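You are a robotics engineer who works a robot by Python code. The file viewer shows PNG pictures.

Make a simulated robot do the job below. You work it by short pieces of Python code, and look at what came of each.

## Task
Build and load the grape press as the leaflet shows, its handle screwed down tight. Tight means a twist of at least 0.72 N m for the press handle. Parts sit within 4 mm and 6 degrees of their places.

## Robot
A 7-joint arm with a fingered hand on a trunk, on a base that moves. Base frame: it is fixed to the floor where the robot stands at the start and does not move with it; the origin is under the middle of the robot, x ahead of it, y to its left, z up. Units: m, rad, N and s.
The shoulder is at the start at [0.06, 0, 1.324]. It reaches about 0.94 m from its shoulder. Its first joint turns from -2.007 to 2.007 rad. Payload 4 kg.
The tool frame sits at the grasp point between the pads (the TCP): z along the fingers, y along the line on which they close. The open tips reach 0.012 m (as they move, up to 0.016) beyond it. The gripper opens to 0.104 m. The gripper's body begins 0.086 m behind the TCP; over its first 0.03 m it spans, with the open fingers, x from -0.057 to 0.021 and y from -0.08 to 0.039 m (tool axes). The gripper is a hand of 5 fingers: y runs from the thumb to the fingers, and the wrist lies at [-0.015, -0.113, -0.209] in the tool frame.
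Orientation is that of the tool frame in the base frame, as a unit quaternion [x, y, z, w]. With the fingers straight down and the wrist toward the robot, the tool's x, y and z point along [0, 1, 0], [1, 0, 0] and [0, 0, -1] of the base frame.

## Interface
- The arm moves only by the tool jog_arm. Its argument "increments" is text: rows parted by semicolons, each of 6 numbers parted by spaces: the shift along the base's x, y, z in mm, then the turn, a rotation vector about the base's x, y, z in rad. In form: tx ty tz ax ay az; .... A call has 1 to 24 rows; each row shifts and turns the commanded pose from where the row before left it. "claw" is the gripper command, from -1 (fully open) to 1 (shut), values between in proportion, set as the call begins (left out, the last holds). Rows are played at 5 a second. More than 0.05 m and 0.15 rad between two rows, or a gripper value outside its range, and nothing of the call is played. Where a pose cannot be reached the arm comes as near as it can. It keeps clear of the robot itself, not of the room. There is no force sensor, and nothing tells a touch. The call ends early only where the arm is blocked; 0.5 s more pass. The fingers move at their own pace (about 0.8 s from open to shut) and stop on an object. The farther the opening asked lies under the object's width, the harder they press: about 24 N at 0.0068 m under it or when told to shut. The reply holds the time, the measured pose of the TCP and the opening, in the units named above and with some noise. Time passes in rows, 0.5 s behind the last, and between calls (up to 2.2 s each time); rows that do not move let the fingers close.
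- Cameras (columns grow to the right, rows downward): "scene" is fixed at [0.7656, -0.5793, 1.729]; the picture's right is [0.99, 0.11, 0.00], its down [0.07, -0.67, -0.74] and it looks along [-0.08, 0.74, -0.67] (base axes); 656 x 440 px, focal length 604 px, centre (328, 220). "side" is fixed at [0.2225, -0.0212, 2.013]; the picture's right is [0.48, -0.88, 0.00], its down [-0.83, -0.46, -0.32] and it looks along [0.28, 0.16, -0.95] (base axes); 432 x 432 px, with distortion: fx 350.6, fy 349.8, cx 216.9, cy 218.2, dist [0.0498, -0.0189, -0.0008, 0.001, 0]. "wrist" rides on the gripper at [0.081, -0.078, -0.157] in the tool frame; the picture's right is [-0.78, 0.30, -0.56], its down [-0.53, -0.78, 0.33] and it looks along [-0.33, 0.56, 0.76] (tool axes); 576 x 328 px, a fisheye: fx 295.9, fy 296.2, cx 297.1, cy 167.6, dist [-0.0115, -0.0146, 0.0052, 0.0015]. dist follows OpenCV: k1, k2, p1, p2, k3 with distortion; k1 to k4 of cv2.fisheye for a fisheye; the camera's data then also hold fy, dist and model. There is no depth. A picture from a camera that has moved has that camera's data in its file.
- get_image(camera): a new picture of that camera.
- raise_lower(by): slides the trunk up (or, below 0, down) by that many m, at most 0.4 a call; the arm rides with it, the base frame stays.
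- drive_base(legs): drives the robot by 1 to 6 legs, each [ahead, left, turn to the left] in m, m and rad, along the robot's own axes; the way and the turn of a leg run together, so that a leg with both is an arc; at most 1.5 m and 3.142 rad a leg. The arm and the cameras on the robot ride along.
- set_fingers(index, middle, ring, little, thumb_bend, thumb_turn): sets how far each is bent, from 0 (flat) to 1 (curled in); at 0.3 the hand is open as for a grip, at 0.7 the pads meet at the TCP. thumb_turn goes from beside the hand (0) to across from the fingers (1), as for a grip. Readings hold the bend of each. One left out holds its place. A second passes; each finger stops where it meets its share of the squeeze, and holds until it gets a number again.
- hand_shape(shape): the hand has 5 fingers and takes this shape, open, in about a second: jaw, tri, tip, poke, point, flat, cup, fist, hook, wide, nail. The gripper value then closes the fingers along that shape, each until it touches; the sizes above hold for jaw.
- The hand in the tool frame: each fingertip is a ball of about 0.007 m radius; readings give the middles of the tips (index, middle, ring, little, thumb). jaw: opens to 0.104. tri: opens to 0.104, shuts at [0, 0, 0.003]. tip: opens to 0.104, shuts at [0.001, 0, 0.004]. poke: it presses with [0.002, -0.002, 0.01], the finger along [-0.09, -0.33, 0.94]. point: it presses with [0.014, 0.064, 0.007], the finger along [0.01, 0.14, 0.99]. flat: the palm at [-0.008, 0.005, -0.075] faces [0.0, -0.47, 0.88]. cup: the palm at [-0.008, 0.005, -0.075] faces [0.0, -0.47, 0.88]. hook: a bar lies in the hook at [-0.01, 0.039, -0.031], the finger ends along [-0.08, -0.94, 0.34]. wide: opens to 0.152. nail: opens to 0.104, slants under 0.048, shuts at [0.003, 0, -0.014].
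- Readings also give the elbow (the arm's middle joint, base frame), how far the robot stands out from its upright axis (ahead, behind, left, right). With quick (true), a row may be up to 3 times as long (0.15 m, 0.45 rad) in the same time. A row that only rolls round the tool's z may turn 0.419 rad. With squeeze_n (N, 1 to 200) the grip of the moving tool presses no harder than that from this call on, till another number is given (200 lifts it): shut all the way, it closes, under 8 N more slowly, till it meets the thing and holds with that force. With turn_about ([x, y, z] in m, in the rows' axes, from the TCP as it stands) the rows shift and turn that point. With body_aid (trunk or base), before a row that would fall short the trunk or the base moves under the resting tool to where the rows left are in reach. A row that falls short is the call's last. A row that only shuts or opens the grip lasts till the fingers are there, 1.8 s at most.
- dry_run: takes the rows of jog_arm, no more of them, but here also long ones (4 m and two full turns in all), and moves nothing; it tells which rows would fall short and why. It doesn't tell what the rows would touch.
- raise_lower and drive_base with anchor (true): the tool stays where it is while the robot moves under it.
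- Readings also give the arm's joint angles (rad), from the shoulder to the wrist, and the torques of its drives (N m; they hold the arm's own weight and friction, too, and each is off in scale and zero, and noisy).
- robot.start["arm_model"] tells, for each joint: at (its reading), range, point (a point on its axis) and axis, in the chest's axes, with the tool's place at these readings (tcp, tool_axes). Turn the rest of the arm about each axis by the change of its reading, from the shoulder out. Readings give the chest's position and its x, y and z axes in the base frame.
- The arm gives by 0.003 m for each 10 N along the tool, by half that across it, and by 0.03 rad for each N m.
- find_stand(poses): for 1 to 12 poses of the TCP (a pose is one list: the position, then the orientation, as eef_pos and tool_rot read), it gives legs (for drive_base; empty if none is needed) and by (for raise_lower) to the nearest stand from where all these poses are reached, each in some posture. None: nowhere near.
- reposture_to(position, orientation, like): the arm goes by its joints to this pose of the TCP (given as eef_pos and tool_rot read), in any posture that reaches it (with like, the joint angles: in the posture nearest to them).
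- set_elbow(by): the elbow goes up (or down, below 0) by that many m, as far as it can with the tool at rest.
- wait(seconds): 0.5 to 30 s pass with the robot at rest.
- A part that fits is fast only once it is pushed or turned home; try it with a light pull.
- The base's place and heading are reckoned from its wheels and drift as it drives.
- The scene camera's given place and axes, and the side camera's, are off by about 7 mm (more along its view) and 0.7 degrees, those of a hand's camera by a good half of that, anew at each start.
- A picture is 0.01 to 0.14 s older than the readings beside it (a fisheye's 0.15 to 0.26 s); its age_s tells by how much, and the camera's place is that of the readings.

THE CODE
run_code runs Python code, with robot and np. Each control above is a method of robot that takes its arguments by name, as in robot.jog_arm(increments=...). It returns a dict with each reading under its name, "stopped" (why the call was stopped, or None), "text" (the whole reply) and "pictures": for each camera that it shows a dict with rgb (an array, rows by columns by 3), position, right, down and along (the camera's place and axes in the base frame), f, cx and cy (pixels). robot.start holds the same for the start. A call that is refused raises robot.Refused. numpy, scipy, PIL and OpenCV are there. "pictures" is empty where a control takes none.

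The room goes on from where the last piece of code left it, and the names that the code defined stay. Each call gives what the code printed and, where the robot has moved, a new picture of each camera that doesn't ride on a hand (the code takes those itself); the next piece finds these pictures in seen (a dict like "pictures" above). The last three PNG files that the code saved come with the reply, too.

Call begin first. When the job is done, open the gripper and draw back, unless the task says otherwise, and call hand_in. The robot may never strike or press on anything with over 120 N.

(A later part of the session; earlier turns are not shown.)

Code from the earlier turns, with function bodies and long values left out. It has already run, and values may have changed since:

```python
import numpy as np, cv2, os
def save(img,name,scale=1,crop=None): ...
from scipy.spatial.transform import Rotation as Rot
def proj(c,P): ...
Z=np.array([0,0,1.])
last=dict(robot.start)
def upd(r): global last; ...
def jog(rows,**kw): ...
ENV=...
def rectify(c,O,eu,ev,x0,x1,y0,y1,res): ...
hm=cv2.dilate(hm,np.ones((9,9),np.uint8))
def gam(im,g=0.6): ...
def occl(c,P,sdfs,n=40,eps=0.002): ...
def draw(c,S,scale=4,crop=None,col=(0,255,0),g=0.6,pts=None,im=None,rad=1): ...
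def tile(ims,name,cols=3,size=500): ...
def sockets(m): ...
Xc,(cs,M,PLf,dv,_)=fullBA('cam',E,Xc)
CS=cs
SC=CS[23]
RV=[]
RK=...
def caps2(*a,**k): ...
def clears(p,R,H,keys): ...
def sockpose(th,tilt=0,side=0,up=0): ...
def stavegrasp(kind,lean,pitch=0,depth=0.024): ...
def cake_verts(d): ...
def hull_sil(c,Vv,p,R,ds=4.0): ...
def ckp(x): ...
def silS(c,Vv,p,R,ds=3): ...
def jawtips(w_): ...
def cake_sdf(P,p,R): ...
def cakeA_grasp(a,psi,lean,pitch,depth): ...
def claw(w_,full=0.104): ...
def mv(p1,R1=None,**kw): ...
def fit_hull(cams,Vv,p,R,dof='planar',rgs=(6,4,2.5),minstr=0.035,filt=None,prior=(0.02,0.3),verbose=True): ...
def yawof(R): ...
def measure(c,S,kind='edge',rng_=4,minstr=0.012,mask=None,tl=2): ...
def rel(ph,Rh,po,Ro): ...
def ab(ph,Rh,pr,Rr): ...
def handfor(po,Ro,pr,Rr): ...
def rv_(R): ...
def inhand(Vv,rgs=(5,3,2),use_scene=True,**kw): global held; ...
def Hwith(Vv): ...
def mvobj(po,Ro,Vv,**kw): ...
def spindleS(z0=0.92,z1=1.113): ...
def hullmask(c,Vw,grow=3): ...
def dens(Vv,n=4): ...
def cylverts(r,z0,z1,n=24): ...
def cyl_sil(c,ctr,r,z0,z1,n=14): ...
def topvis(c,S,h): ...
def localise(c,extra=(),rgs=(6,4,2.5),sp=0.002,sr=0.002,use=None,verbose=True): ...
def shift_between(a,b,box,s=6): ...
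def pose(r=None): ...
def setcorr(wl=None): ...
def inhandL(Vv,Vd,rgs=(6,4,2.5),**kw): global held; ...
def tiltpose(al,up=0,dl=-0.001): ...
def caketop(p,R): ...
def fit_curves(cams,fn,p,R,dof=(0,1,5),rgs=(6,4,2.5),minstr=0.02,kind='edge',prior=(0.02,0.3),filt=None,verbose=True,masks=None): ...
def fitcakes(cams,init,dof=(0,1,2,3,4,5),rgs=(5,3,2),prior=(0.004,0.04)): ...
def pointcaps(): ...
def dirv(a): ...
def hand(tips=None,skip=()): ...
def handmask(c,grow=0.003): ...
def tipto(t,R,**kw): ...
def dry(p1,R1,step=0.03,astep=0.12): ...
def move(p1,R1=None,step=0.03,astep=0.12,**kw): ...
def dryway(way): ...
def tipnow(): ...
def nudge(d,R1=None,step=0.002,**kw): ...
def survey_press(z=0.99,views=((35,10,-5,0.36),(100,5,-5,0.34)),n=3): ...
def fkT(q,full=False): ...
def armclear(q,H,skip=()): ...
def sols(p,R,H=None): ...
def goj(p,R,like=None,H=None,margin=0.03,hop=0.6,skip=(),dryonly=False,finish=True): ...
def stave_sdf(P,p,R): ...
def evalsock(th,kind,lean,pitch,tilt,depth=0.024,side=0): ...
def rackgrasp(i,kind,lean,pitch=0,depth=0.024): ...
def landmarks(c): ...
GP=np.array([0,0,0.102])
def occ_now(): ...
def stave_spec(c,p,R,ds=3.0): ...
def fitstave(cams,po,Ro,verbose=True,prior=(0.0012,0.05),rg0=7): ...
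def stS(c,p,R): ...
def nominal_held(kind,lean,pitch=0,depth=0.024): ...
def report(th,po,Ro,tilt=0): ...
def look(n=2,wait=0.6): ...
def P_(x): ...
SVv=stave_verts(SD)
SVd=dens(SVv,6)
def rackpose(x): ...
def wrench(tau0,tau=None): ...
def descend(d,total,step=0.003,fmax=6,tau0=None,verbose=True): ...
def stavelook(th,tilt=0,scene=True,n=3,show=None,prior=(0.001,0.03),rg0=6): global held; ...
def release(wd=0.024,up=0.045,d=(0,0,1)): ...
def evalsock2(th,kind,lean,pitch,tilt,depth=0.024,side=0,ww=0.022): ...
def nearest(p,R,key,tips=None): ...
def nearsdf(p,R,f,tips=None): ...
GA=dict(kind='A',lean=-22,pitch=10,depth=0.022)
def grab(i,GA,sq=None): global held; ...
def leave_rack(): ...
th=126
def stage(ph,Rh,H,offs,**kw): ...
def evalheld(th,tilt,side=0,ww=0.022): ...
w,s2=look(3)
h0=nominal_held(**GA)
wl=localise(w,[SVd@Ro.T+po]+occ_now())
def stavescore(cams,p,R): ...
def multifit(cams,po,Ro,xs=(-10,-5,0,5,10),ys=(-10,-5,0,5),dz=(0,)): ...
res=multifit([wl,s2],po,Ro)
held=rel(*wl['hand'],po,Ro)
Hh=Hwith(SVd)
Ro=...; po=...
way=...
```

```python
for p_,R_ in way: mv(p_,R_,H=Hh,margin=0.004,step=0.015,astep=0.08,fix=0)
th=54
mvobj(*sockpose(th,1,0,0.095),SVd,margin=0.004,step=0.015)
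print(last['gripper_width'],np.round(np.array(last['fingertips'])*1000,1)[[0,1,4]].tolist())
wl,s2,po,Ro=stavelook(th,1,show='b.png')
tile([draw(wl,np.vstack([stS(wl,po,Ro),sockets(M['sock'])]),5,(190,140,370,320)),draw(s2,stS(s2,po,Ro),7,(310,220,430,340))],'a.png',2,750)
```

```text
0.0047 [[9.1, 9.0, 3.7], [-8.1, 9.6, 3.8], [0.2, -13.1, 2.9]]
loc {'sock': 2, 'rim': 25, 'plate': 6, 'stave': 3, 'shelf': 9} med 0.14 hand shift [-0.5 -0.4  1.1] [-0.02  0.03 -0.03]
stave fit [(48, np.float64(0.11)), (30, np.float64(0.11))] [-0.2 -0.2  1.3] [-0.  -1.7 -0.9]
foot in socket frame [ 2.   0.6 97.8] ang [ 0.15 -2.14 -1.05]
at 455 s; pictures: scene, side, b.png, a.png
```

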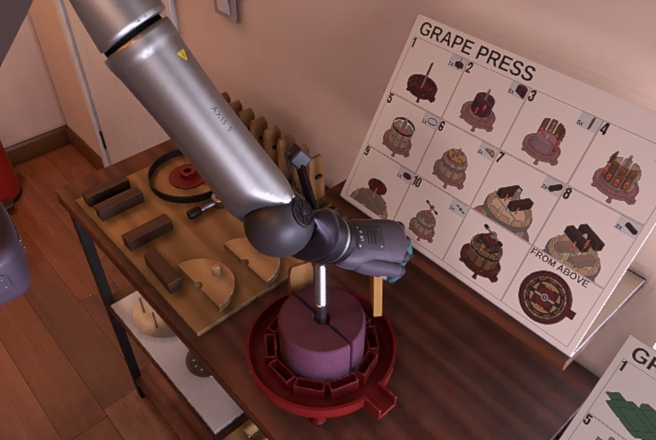

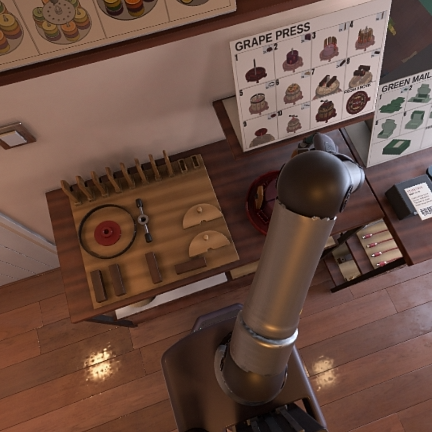

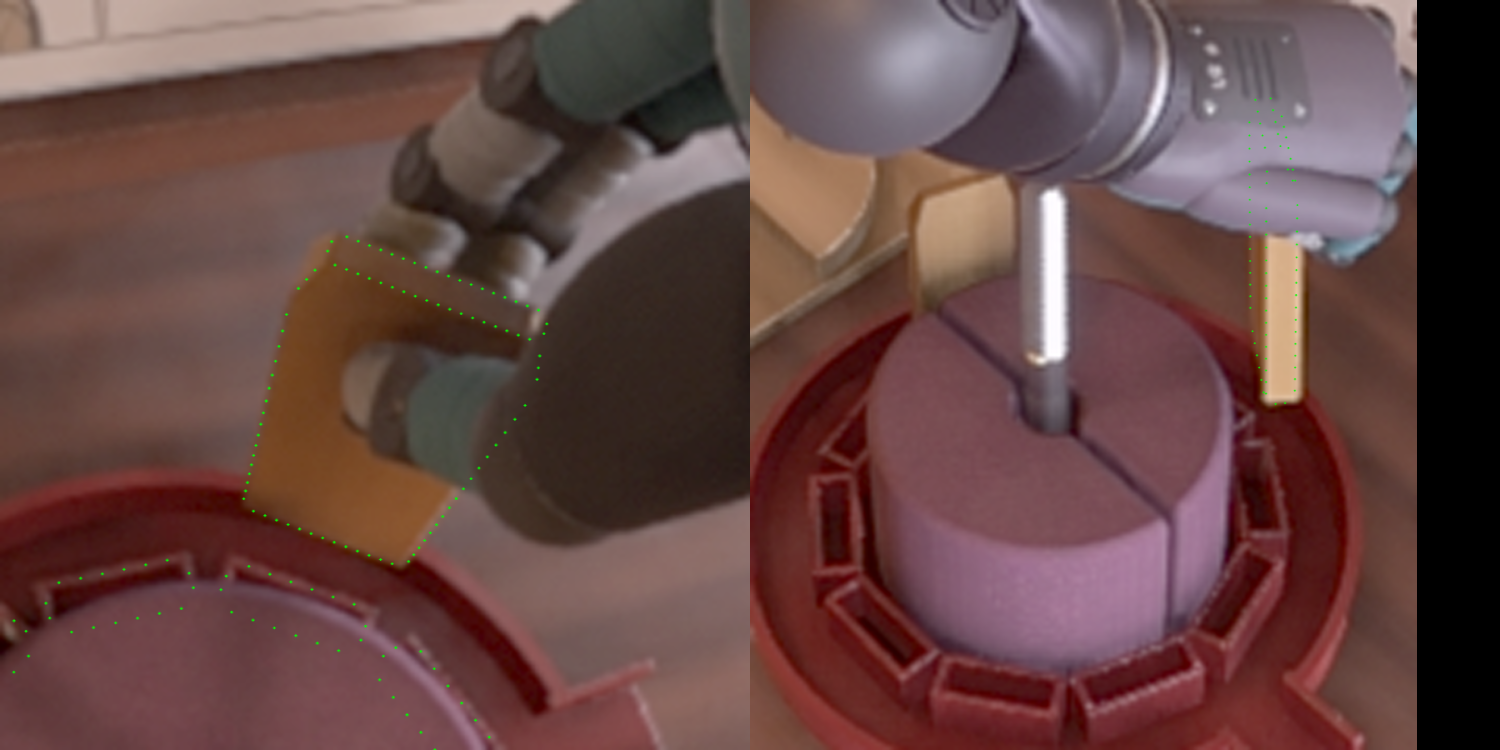

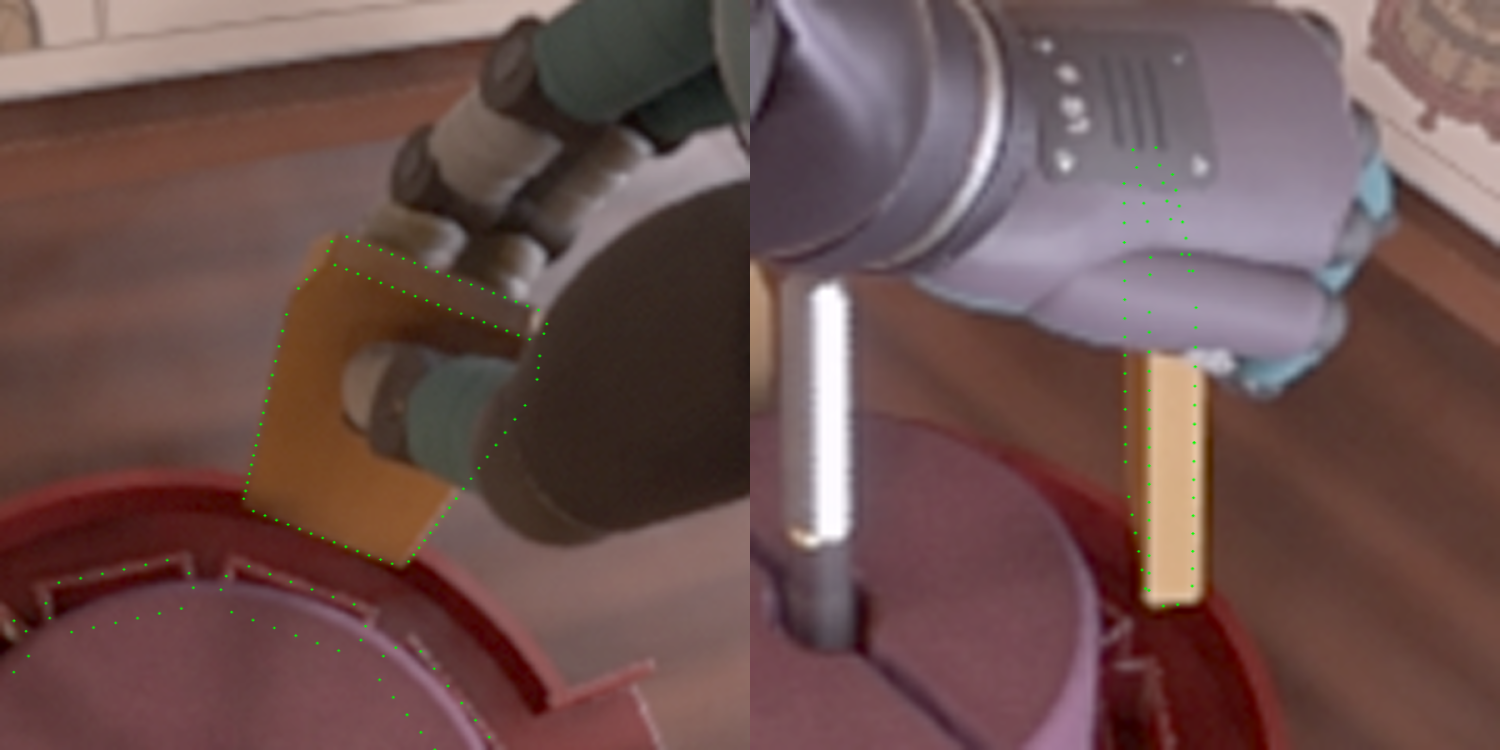

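```python
mvobj(*sockpose(th,0,0,0.06),SVd,margin=0.002,step=0.01)
wl,s2,po,Ro=stavelook(th,0,rg0=3)
mvobj(*sockpose(th,0,0,0.029),SVd,check=False,step=0.008)
wl,s2,po,Ro=stavelook(th,0,rg0=3)
def showst(name='a.png'):
    c=proj(s2,(po+Ro[:,2]*0.04)[None])[0].astype(int)
    tile([draw(wl,np.vstack([stS(wl,po,Ro),sockets(M['sock'])]),5,(190,140,370,320)),draw(s2,np.vstack([stS(s2,po,Ro)]),7,(c[0]-55,c[1]-55,c[0]+55,c[1]+55))],name,2,750)
showst()
```

```text
loc {'rim': 21, 'plate': 6, 'shelf': 17} med 0.13 hand shift [-0.9  0.1  1.1] [-0.01  0.07 -0.07]
stave fit [(39, np.float64(0.18)), (31, np.float64(0.21))] [-0.2 -0.   0.3] [0.8 0.6 1.4]
foot in socket frame [-1.3  0.9 60.6] ang [0.85 0.85 1.38]
loc {'rim': 20, 'plate': 3, 'shelf': 23} med 0.17 hand shift [-1.6  0.1  0.8] [-0.02  0.04 -0.02]
stave fit [(26, np.float64(0.15)), (27, np.float64(0.18))] [-0.2 -0.1  0.2] [ 0.3  0.2 -0.2]
foot in socket frame [-0.6  0.7 29.3] ang [0.41 0.06 0.14]
at 458 s; pictures: scene, side, a.png
```

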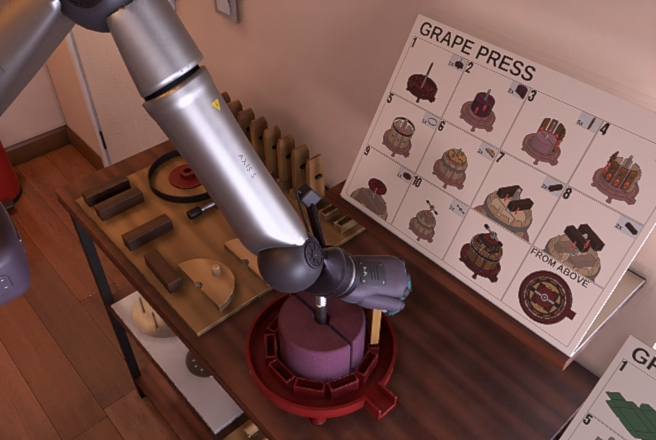

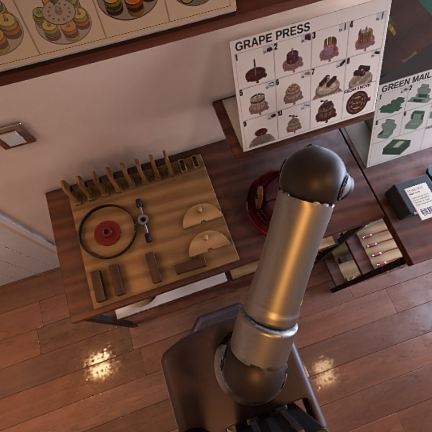

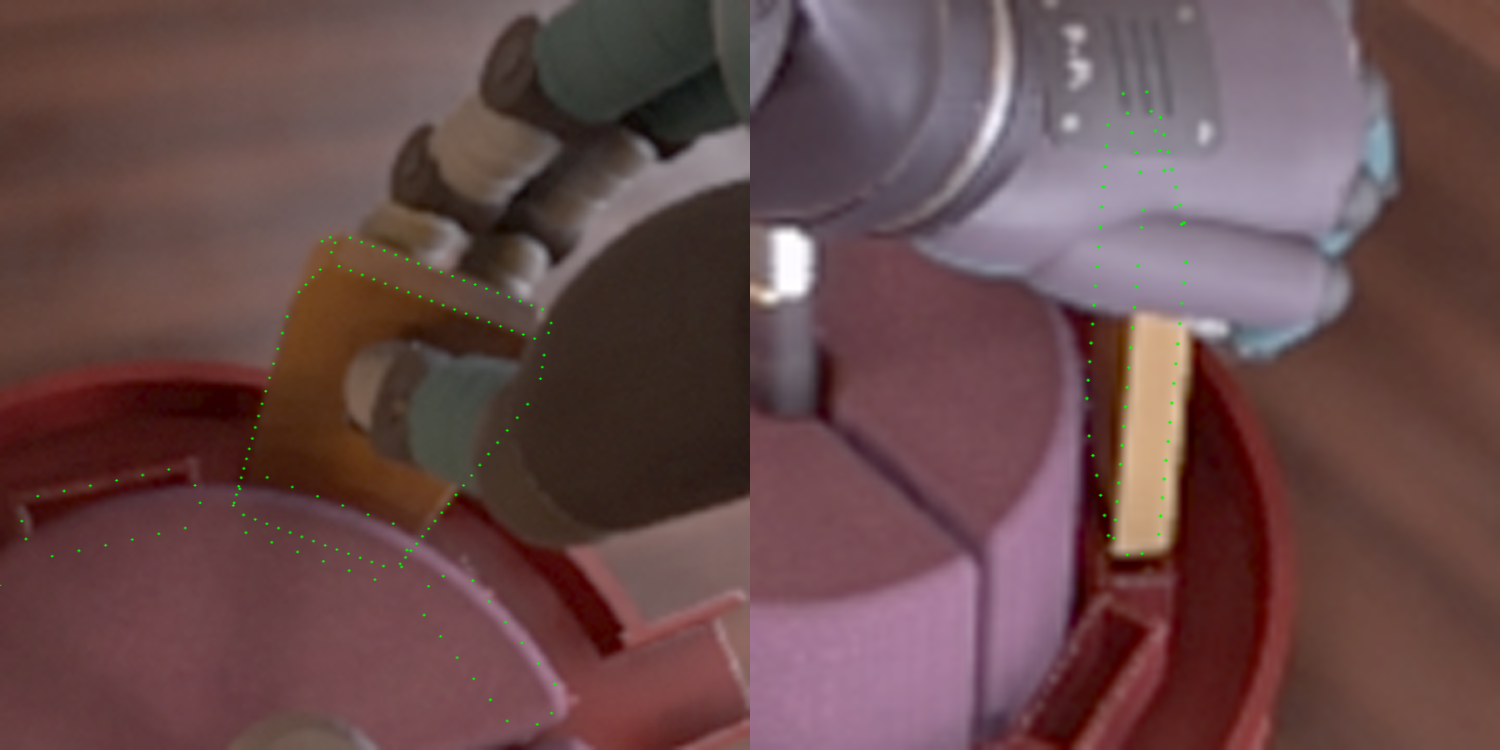

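```python
d,F=descend([0,0,-1],0.033,0.003,3.5)
wl,s2,po,Ro=stavelook(th,0,rg0=4);showst()
print(last['gripper_width'])
```

```text
[(np.float64(2.0), [-0.0, -0.0, -0.0]), (np.float64(5.6), [-0.0, 0.2, 1.5]), (np.float64(7.3), [0.0, 0.8, 4.7])]
loc {'sock': 1, 'rim': 20, 'plate': 3, 'shelf': 30} med 0.12 hand shift [ 0.4 -0.1  1.2] [-0.02 -0.07  0.04]
stave fit [(22, np.float64(0.16)), (20, np.float64(0.31))] [0.6 0.7 0.5] [-0.   0.7 -0.7]
foot in socket frame [-0.3  1.3 22.6] ang [ 0.58  0.8  -0.49]
0.006
at 461 s; pictures: scene, side, a.png
```

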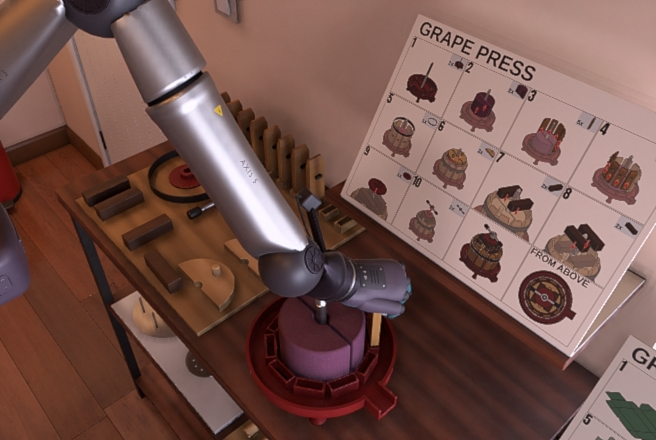

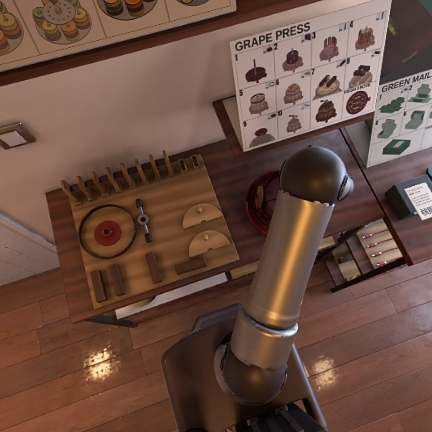

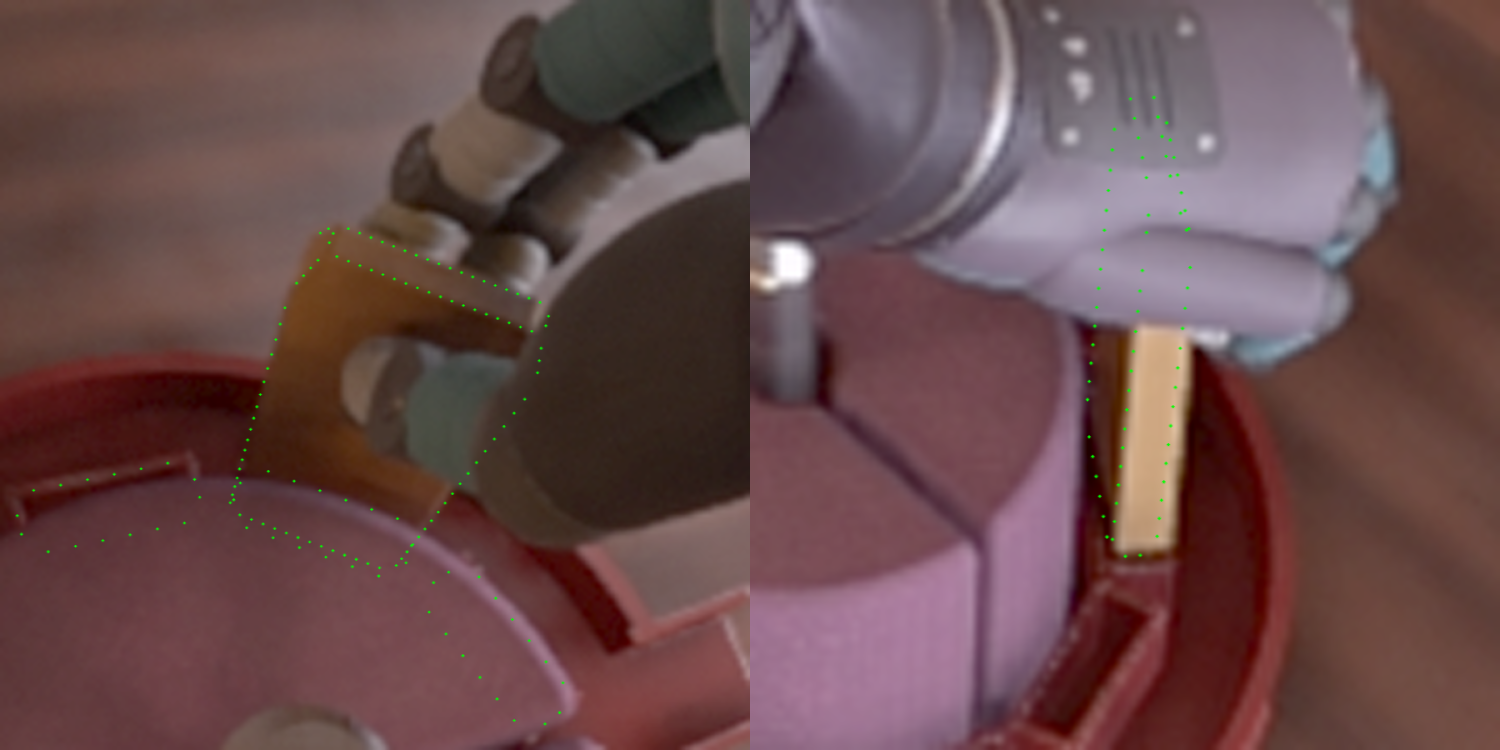

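```python
def footnow():
    po,Ro=ab(*pose(),*held);ps,Rs=sockpose(th);return Rs.T@(po-ps)
def tryin(off,tilt=0,side=0,up0=0.027,fmax=3.0):
    ps,Rs=sockpose(th,tilt,side,up0);R0=sockpose(th)[1]
    f=footnow()
    if f[2]<up0-0.001: nudge([0,0,up0-f[2]+0.001],step=0.003)
    mvobj(ps+R0@np.array([off[0],off[1],0])*0.001,Rs,SVd,check=False,fix=2);robot.wait(seconds=0.5);upd(jog([np.zeros(6)]))
    print('start',(footnow()*1000).round(1))
    d,F=descend([0,0,-1],footnow()[2]+0.003,0.0025,fmax);f=footnow();print('end',(f*1000).round(1));return f[2]
z=tryin((-1.0,-0.5))
wl,s2,po,Ro=stavelook(th,0,rg0=4);showst()
```

```text
start [-1.5 -0.3 26.3]
[(np.float64(2.4), [-0.0, -0.0, -0.0]), (np.float64(2.6), [0.3, 2.2, 1.3]), (np.float64(4.3), [0.2, 1.5, 4.0])]
end [-2.2  1.7 22. ]
loc {'rim': 19, 'plate': 3, 'shelf': 30} med 0.09 hand shift [0.8 0.8 1.1] [ 0.   -0.06  0.04]
stave fit [(22, np.float64(0.08)), (18, np.float64(0.22))] [ 0.4 -0.1  0.3] [ 0.4 -1.5  1.7]
foot in socket frame [ 1.4  2.3 21.9] ang [ 0.85 -1.61  1.41]
at 468 s; pictures: scene, side, a.png
```

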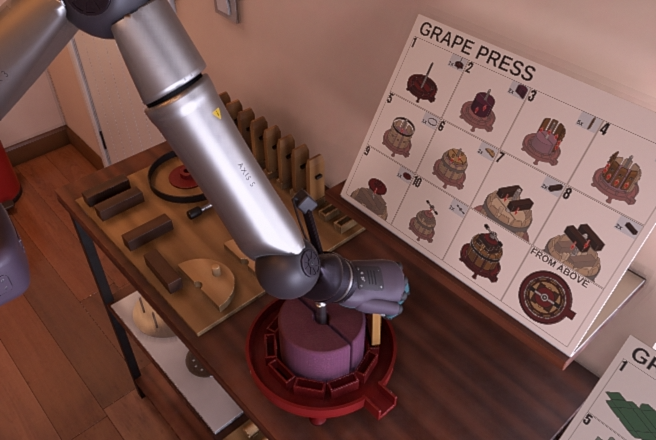

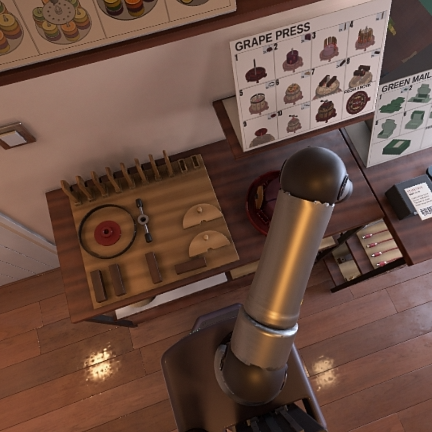

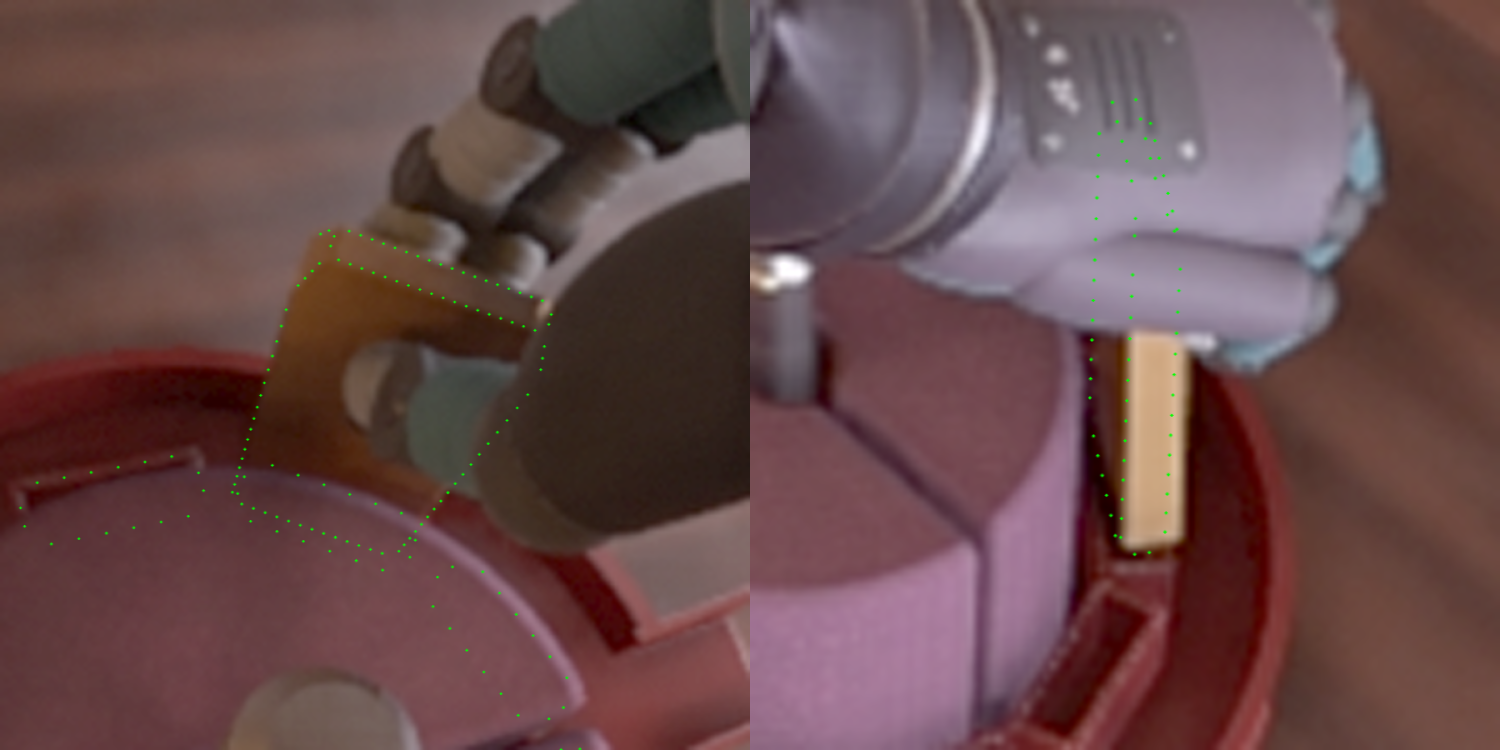

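```python
nudge([0,0,0.005],step=0.0025)
w,s2=look(5)
po,Ro=ab(*pose(),*held)
c=proj(s2,(po)[None])[0].astype(int);cr=(c[0]-22,c[1]-26,c[0]+22,c[1]+18)
cS=SC if 'rgb' in SC else None
tile([draw(s2,np.zeros((1,6)),16,cr,g=0.8),draw(s2,np.vstack([sockets(M['sock']),stS(s2,po,Ro)]),16,cr,g=0.8),draw(SC,sockets(M['sock']),16,cr,g=0.6)],'a.png',3,600)
print(footnow()*1000)
```

```text
[ 0.9459  1.2221 23.8585]
at 470 s; pictures: scene, side, a.png
```

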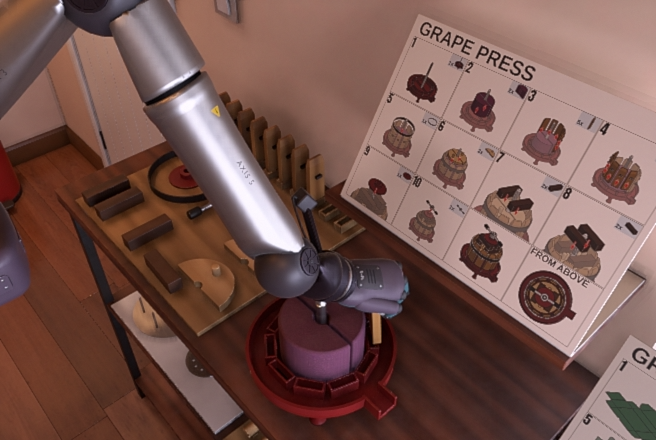

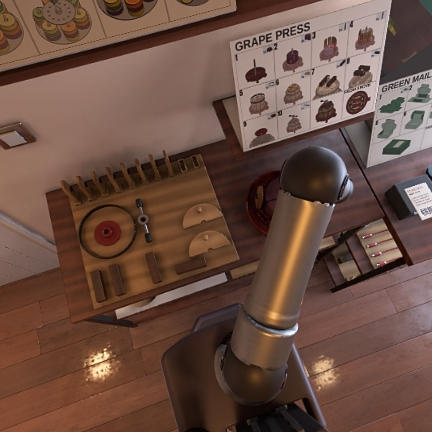

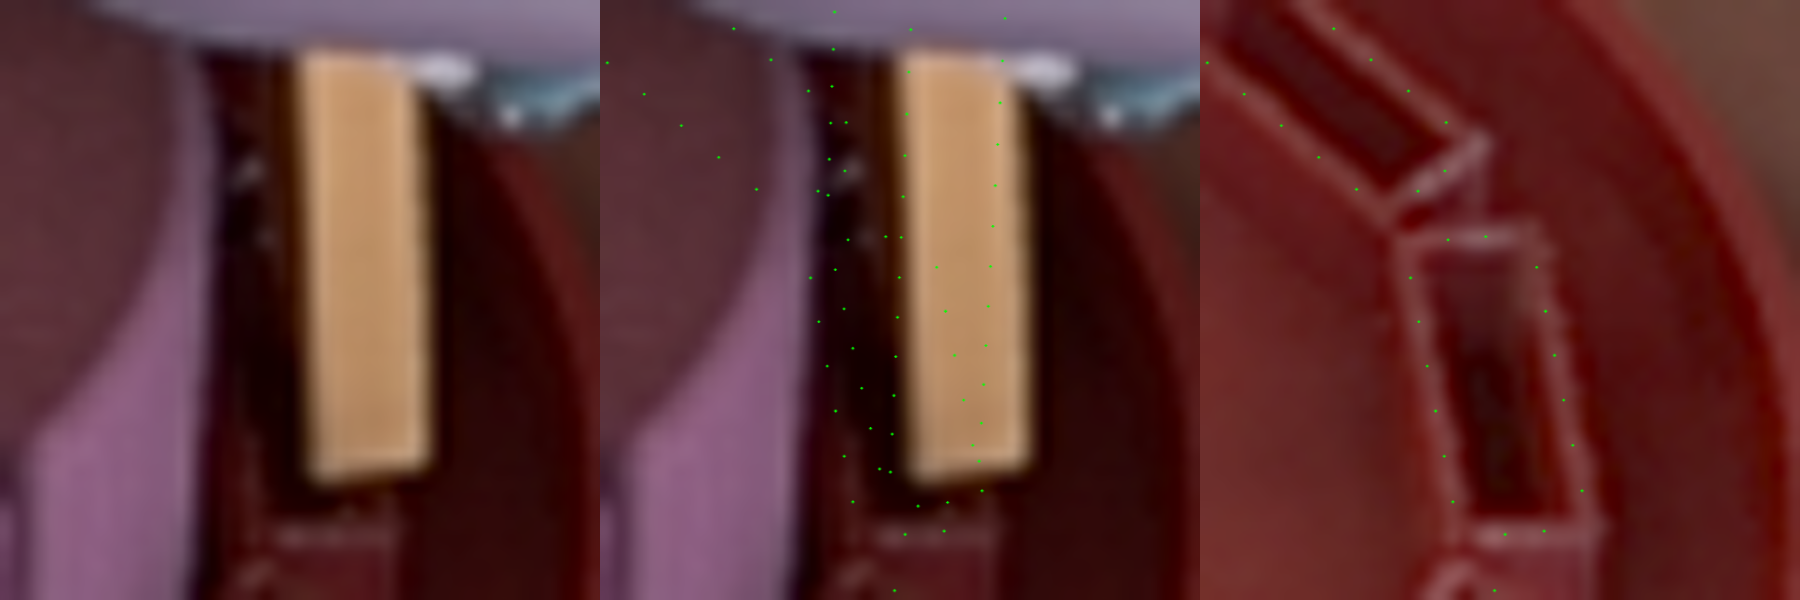

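```python
im=(s2['rgb'].astype(float)/255)
row=im[c[1]-12:c[1]+4,c[0]-10:c[0]+16,0]
np.set_printoptions(linewidth=200)
print((row[[0,8,15]]*255).round().astype(int))
for g_ in (1,2.2):
    lin=row**g_;ws=[]
    for r_ in lin:
        pk=np.median(np.sort(r_)[-6:]);bg=np.median(np.r_[r_[3:8],r_[-5:]]);ws.append(((r_-bg)/(pk-bg))[6:-3].sum())
    print(g_,np.round(ws,1))
ps,Rs=sockpose(th,0,0,0.03);a=proj(s2,np.array([ps-Rs[:,1]*0.02-Rs[:,0]*0.005,ps-Rs[:,1]*0.02+Rs[:,0]*0.005]));print('px per 10mm',a[1]-a[0])
print(SVv.round(4))
```

```text
[[ 72  84  83  56  21  16  17  32  39  47 108 181 182 180 179 179 184 184 133  57  17  21  23  24  29  45]
 [114 108  97  45  19  17  17  18  24  38  84 165 176 175 174 173 176 178 162  78  18  19  18  19  23  26]
 [112 108  75  37  25  25  15  12  14  14  62 132 164 166 164 163 166 168 161  80  21  26  27  27  27  28]]
1 [8.6 8.7 8.8 8.9 8.8 8.8 8.8 8.8 8.8 8.7 8.6 8.4 8.3 8.2 8.1 8. ]
2.2 [7.9 8.1 8.  8.1 8.2 8.1 8.1 8.1 8.1 8.1 8.  7.9 7.9 7.9 7.9 7.8]
px per 10mm [ 6.2234 -0.5328]
[[-0.0052 -0.0204  0.    ]
 [-0.0052  0.0204  0.    ]
 [ 0.0052 -0.0204  0.    ]
 [ 0.0052  0.0204  0.    ]
 [-0.0052 -0.0204  0.1118]
 [-0.0052  0.0204  0.1118]
 [ 0.0052 -0.0204  0.1118]
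 [ 0.0052  0.0204  0.1118]
 [-0.0044 -0.017   0.125 ]
 [-0.0044  0.017   0.125 ]
 [ 0.0008 -0.017   0.125 ]
 [ 0.0008  0.017   0.125 ]]
at 470 s; pictures: none, as the robot has not moved
```

```python
print(type(RV),len(RV),len(CS),GP,SVd.shape)
cands=[]
for nm,L in (('CS',CS),('RV',RV)):
    for k,c_ in (L.items() if isinstance(L,dict) else enumerate(L)):
        if not isinstance(c_,dict) or c_.get('model')!='fisheye': continue
        for i in range(10):
            p,R=rackpose(RK[i]);t_=p+Z*0.08;d=t_-c_['position'];dist=np.linalg.norm(d);uv=proj(c_,t_[None])[0]
            if d@c_['along']>0.6*dist and 20<uv[0]<556 and 20<uv[1]<310 and (c_.get('mask',hm)[int(uv[1]),int(uv[0])]==0):
                cands.append((dist,abs(d[0])/dist,nm,k,i))
cands.sort(key=lambda a:a[0]*(1+a[1]));print([(round(a,3),round(b,2),n,k,i) for a,b,n,k,i in cands[:12]])
ims=[]
for a,b,n,k,i in cands[:6]:
    c_=dict(CS=CS,RV=RV)[n][k];p,R=rackpose(RK[i]);S=stS(c_,p,R);ims.append(draw(c_,S,6))
tile(ims,'a.png',3,600)
```

```text
<class 'list'> 3 25 [0.    0.    0.102] (120, 3)
[(np.float64(0.306), np.float64(0.03), 'RV', 1, 3), (np.float64(0.296), np.float64(0.08), 'RV', 0, 5), (np.float64(0.297), np.float64(0.08), 'RV', 0, 6), (np.float64(0.308), np.float64(0.08), 'RV', 2, 9), (np.float64(0.308), np.float64(0.08), 'RV', 2, 8), (np.float64(0.309), np.float64(0.12), 'RV', 1, 4), (np.float64(0.311), np.float64(0.19), 'RV', 1, 2), (np.float64(0.303), np.float64(0.23), 'RV', 0, 4), (np.float64(0.305), np.float64(0.24), 'RV', 0, 7), (np.float64(0.316), np.float64(0.23), 'RV', 2, 7), (np.float64(0.387), np.float64(0.02), 'CS', 7, 8), (np.float64(0.345), np.float64(0.17), 'CS', 8, 6)]
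at 470 s; pictures: a.png
```

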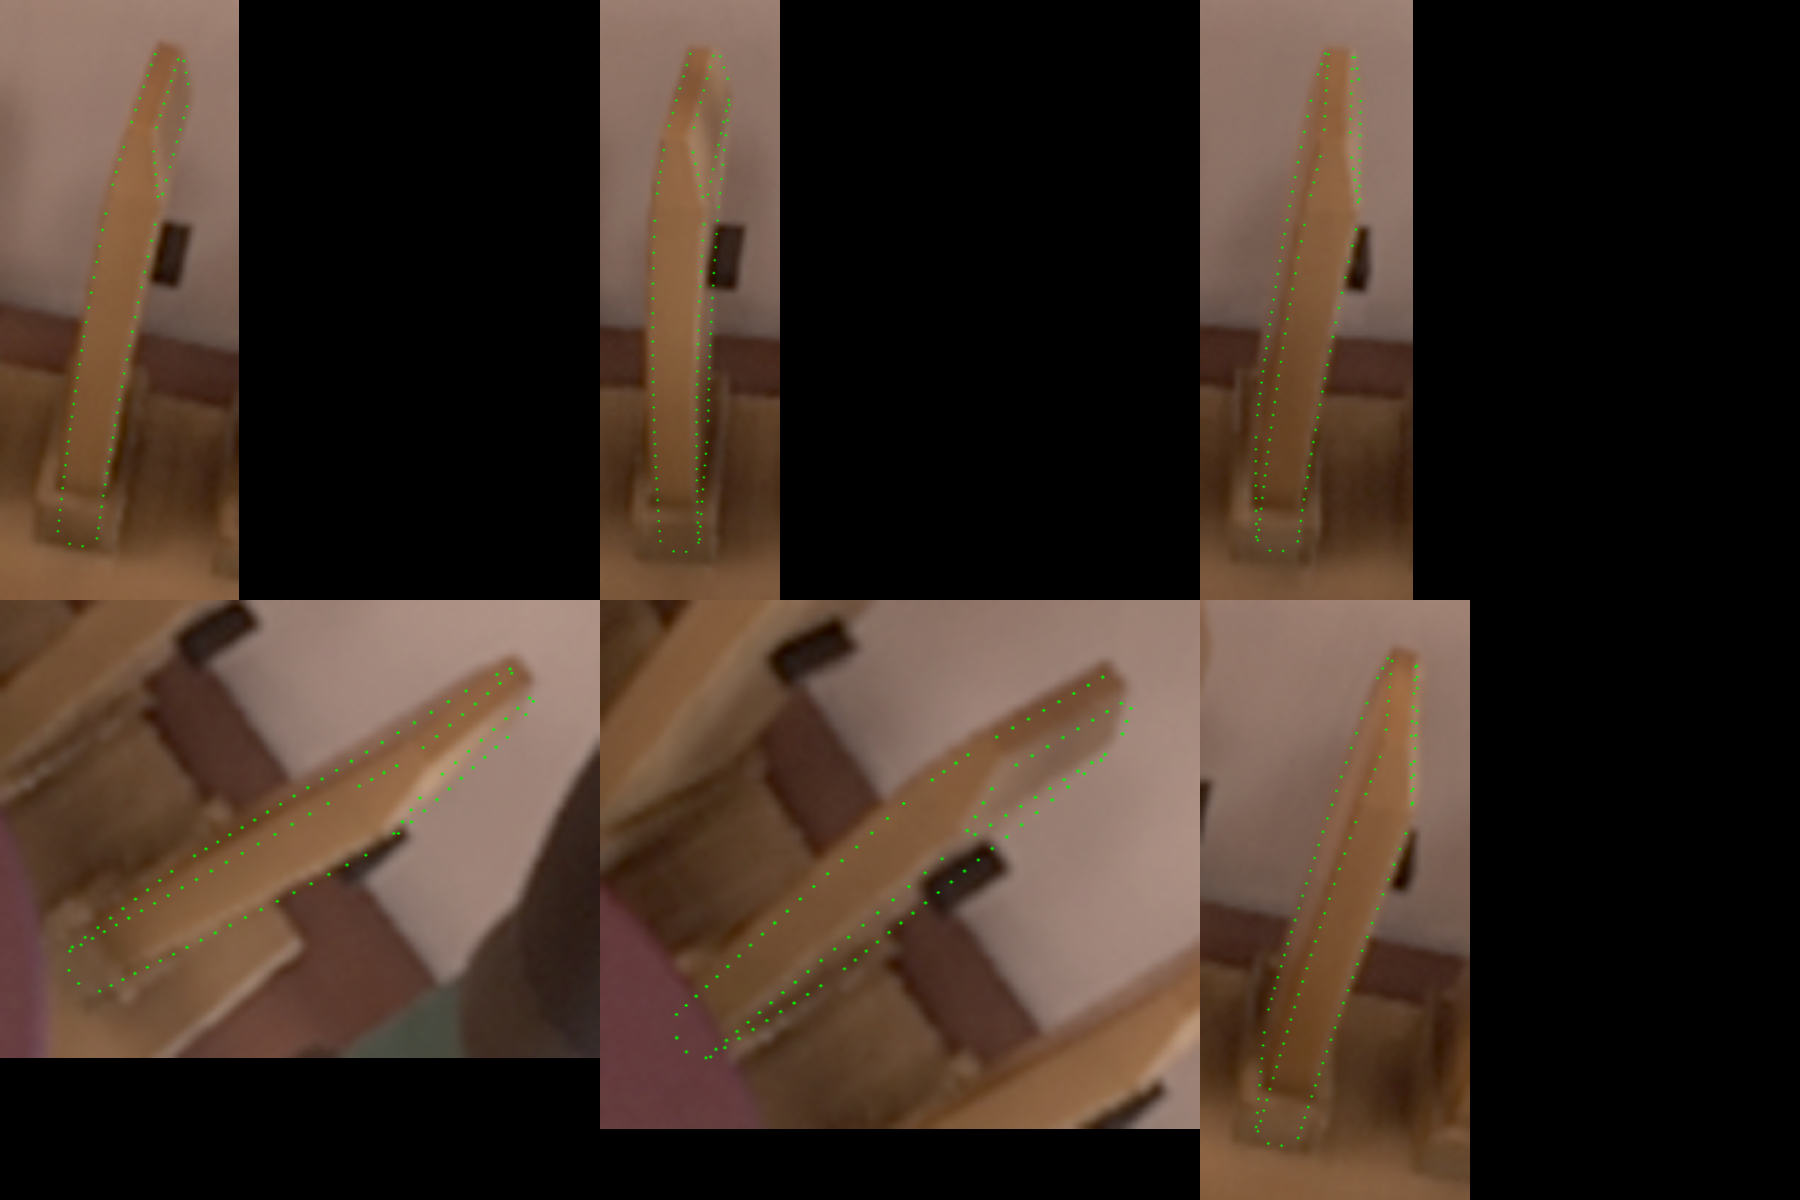

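```python
import matplotlib
```

```text
Traceback (most recent call last):
  File "code109", line 1, in <module>
    import matplotlib
ModuleNotFoundError: No module named 'matplotlib'
at 470 s; pictures: none, as the robot has not moved
```

```python
ims=[]
def sideview(c_,p,R,sgn=-1,z0=0.02,z1=0.11):
    im=rectify(c_,p+R[:,1]*0.0204*sgn,R[:,0],R[:,2],-0.016,0.016,z0,z1,0.0001).astype(np.float32)
    im=gam(np.clip(im,0,255).astype(np.uint8),0.7).copy()
    for x in (-5,5): im[::12,160+x*10]=(0,255,0)
    return im
for a,b,n,k,i in cands[:3]+cands[4:5]:
    c_=dict(CS=CS,RV=RV)[n][k];ims.append(sideview(c_,*rackpose(RK[i])))
ims.append(sideview(s2,po,Ro,-1,-0.02,0.07))
save(np.hstack([x[:900,:320] for x in ims]),'a.png')
```

```text
at 470 s; pictures: a.png
```

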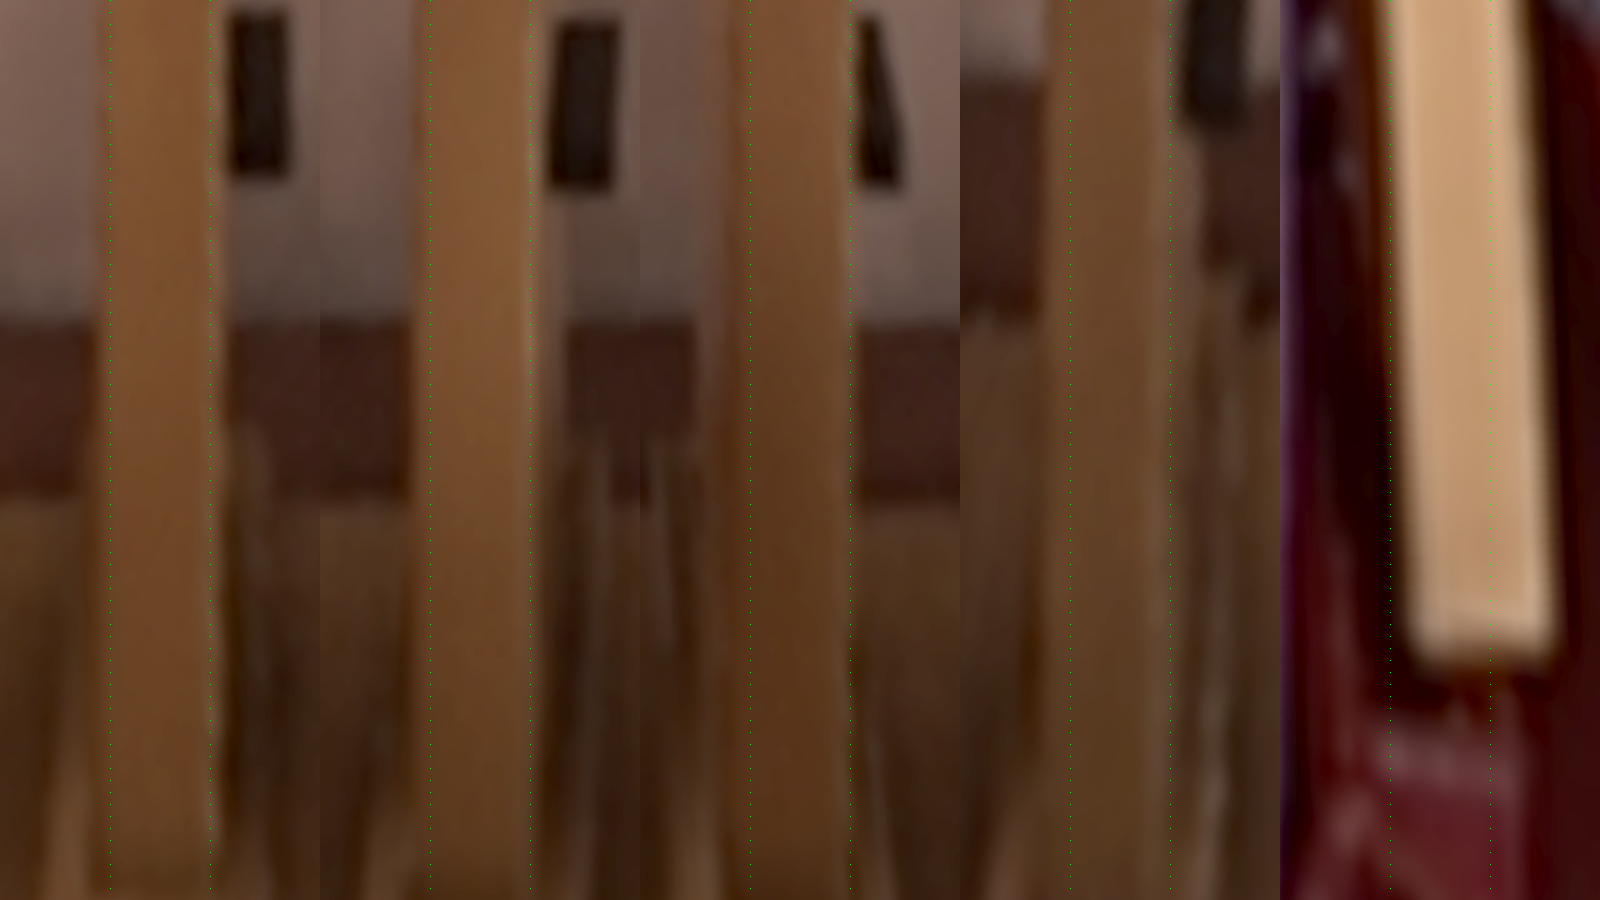

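```python
SVv_old=SVv.copy();SVd_old=SVd.copy()
SVv[:8,0]=np.sign(SVv[:8,0])*0.0062;SVv[8:10,0]=-0.0052;SVv[10:,0]=0.0008
SVd[:,0]*=np.where(np.abs(SVd[:,0])<0.0056,0.0061/0.0052,1)
print(np.abs(SVd).max(0))
w,s2=look(4);po,Ro=ab(*w['hand'],*held)
wl=localise(w,[SVd@Ro.T+po]+occ_now());setcorr(wl);po,Ro=ab(*wl['hand'],*held)
res=multifit([wl,s2],po,Ro,xs=(-2,0,2),ys=(-4,-2,0))
for sc,p3,R3 in res[:4]: print(round(sc,1),end=' ');report(th,p3,R3,0)
_,po,Ro=res[0];held=rel(*wl['hand'],po,Ro);showst()
```

```text
[0.0062 0.0204 0.125 ]
loc {'rim': 19, 'plate': 3, 'shelf': 29} med 0.1 hand shift [0.1 0.5 1.3] [ 0.   -0.01  0.02]
28.1 foot in socket frame [ 7.4  3.9 24.5] ang [ 2.19 -5.12  0.48]
28.0 foot in socket frame [ 7.4  3.9 24.5] ang [ 2.18 -5.12  0.52]
28.0 foot in socket frame [ 7.4  4.  24.5] ang [ 2.26 -5.09  0.42]
27.9 foot in socket frame [ 7.4  4.  24.4] ang [ 2.25 -5.07  0.47]
at 471 s; pictures: scene, side, a.png
```

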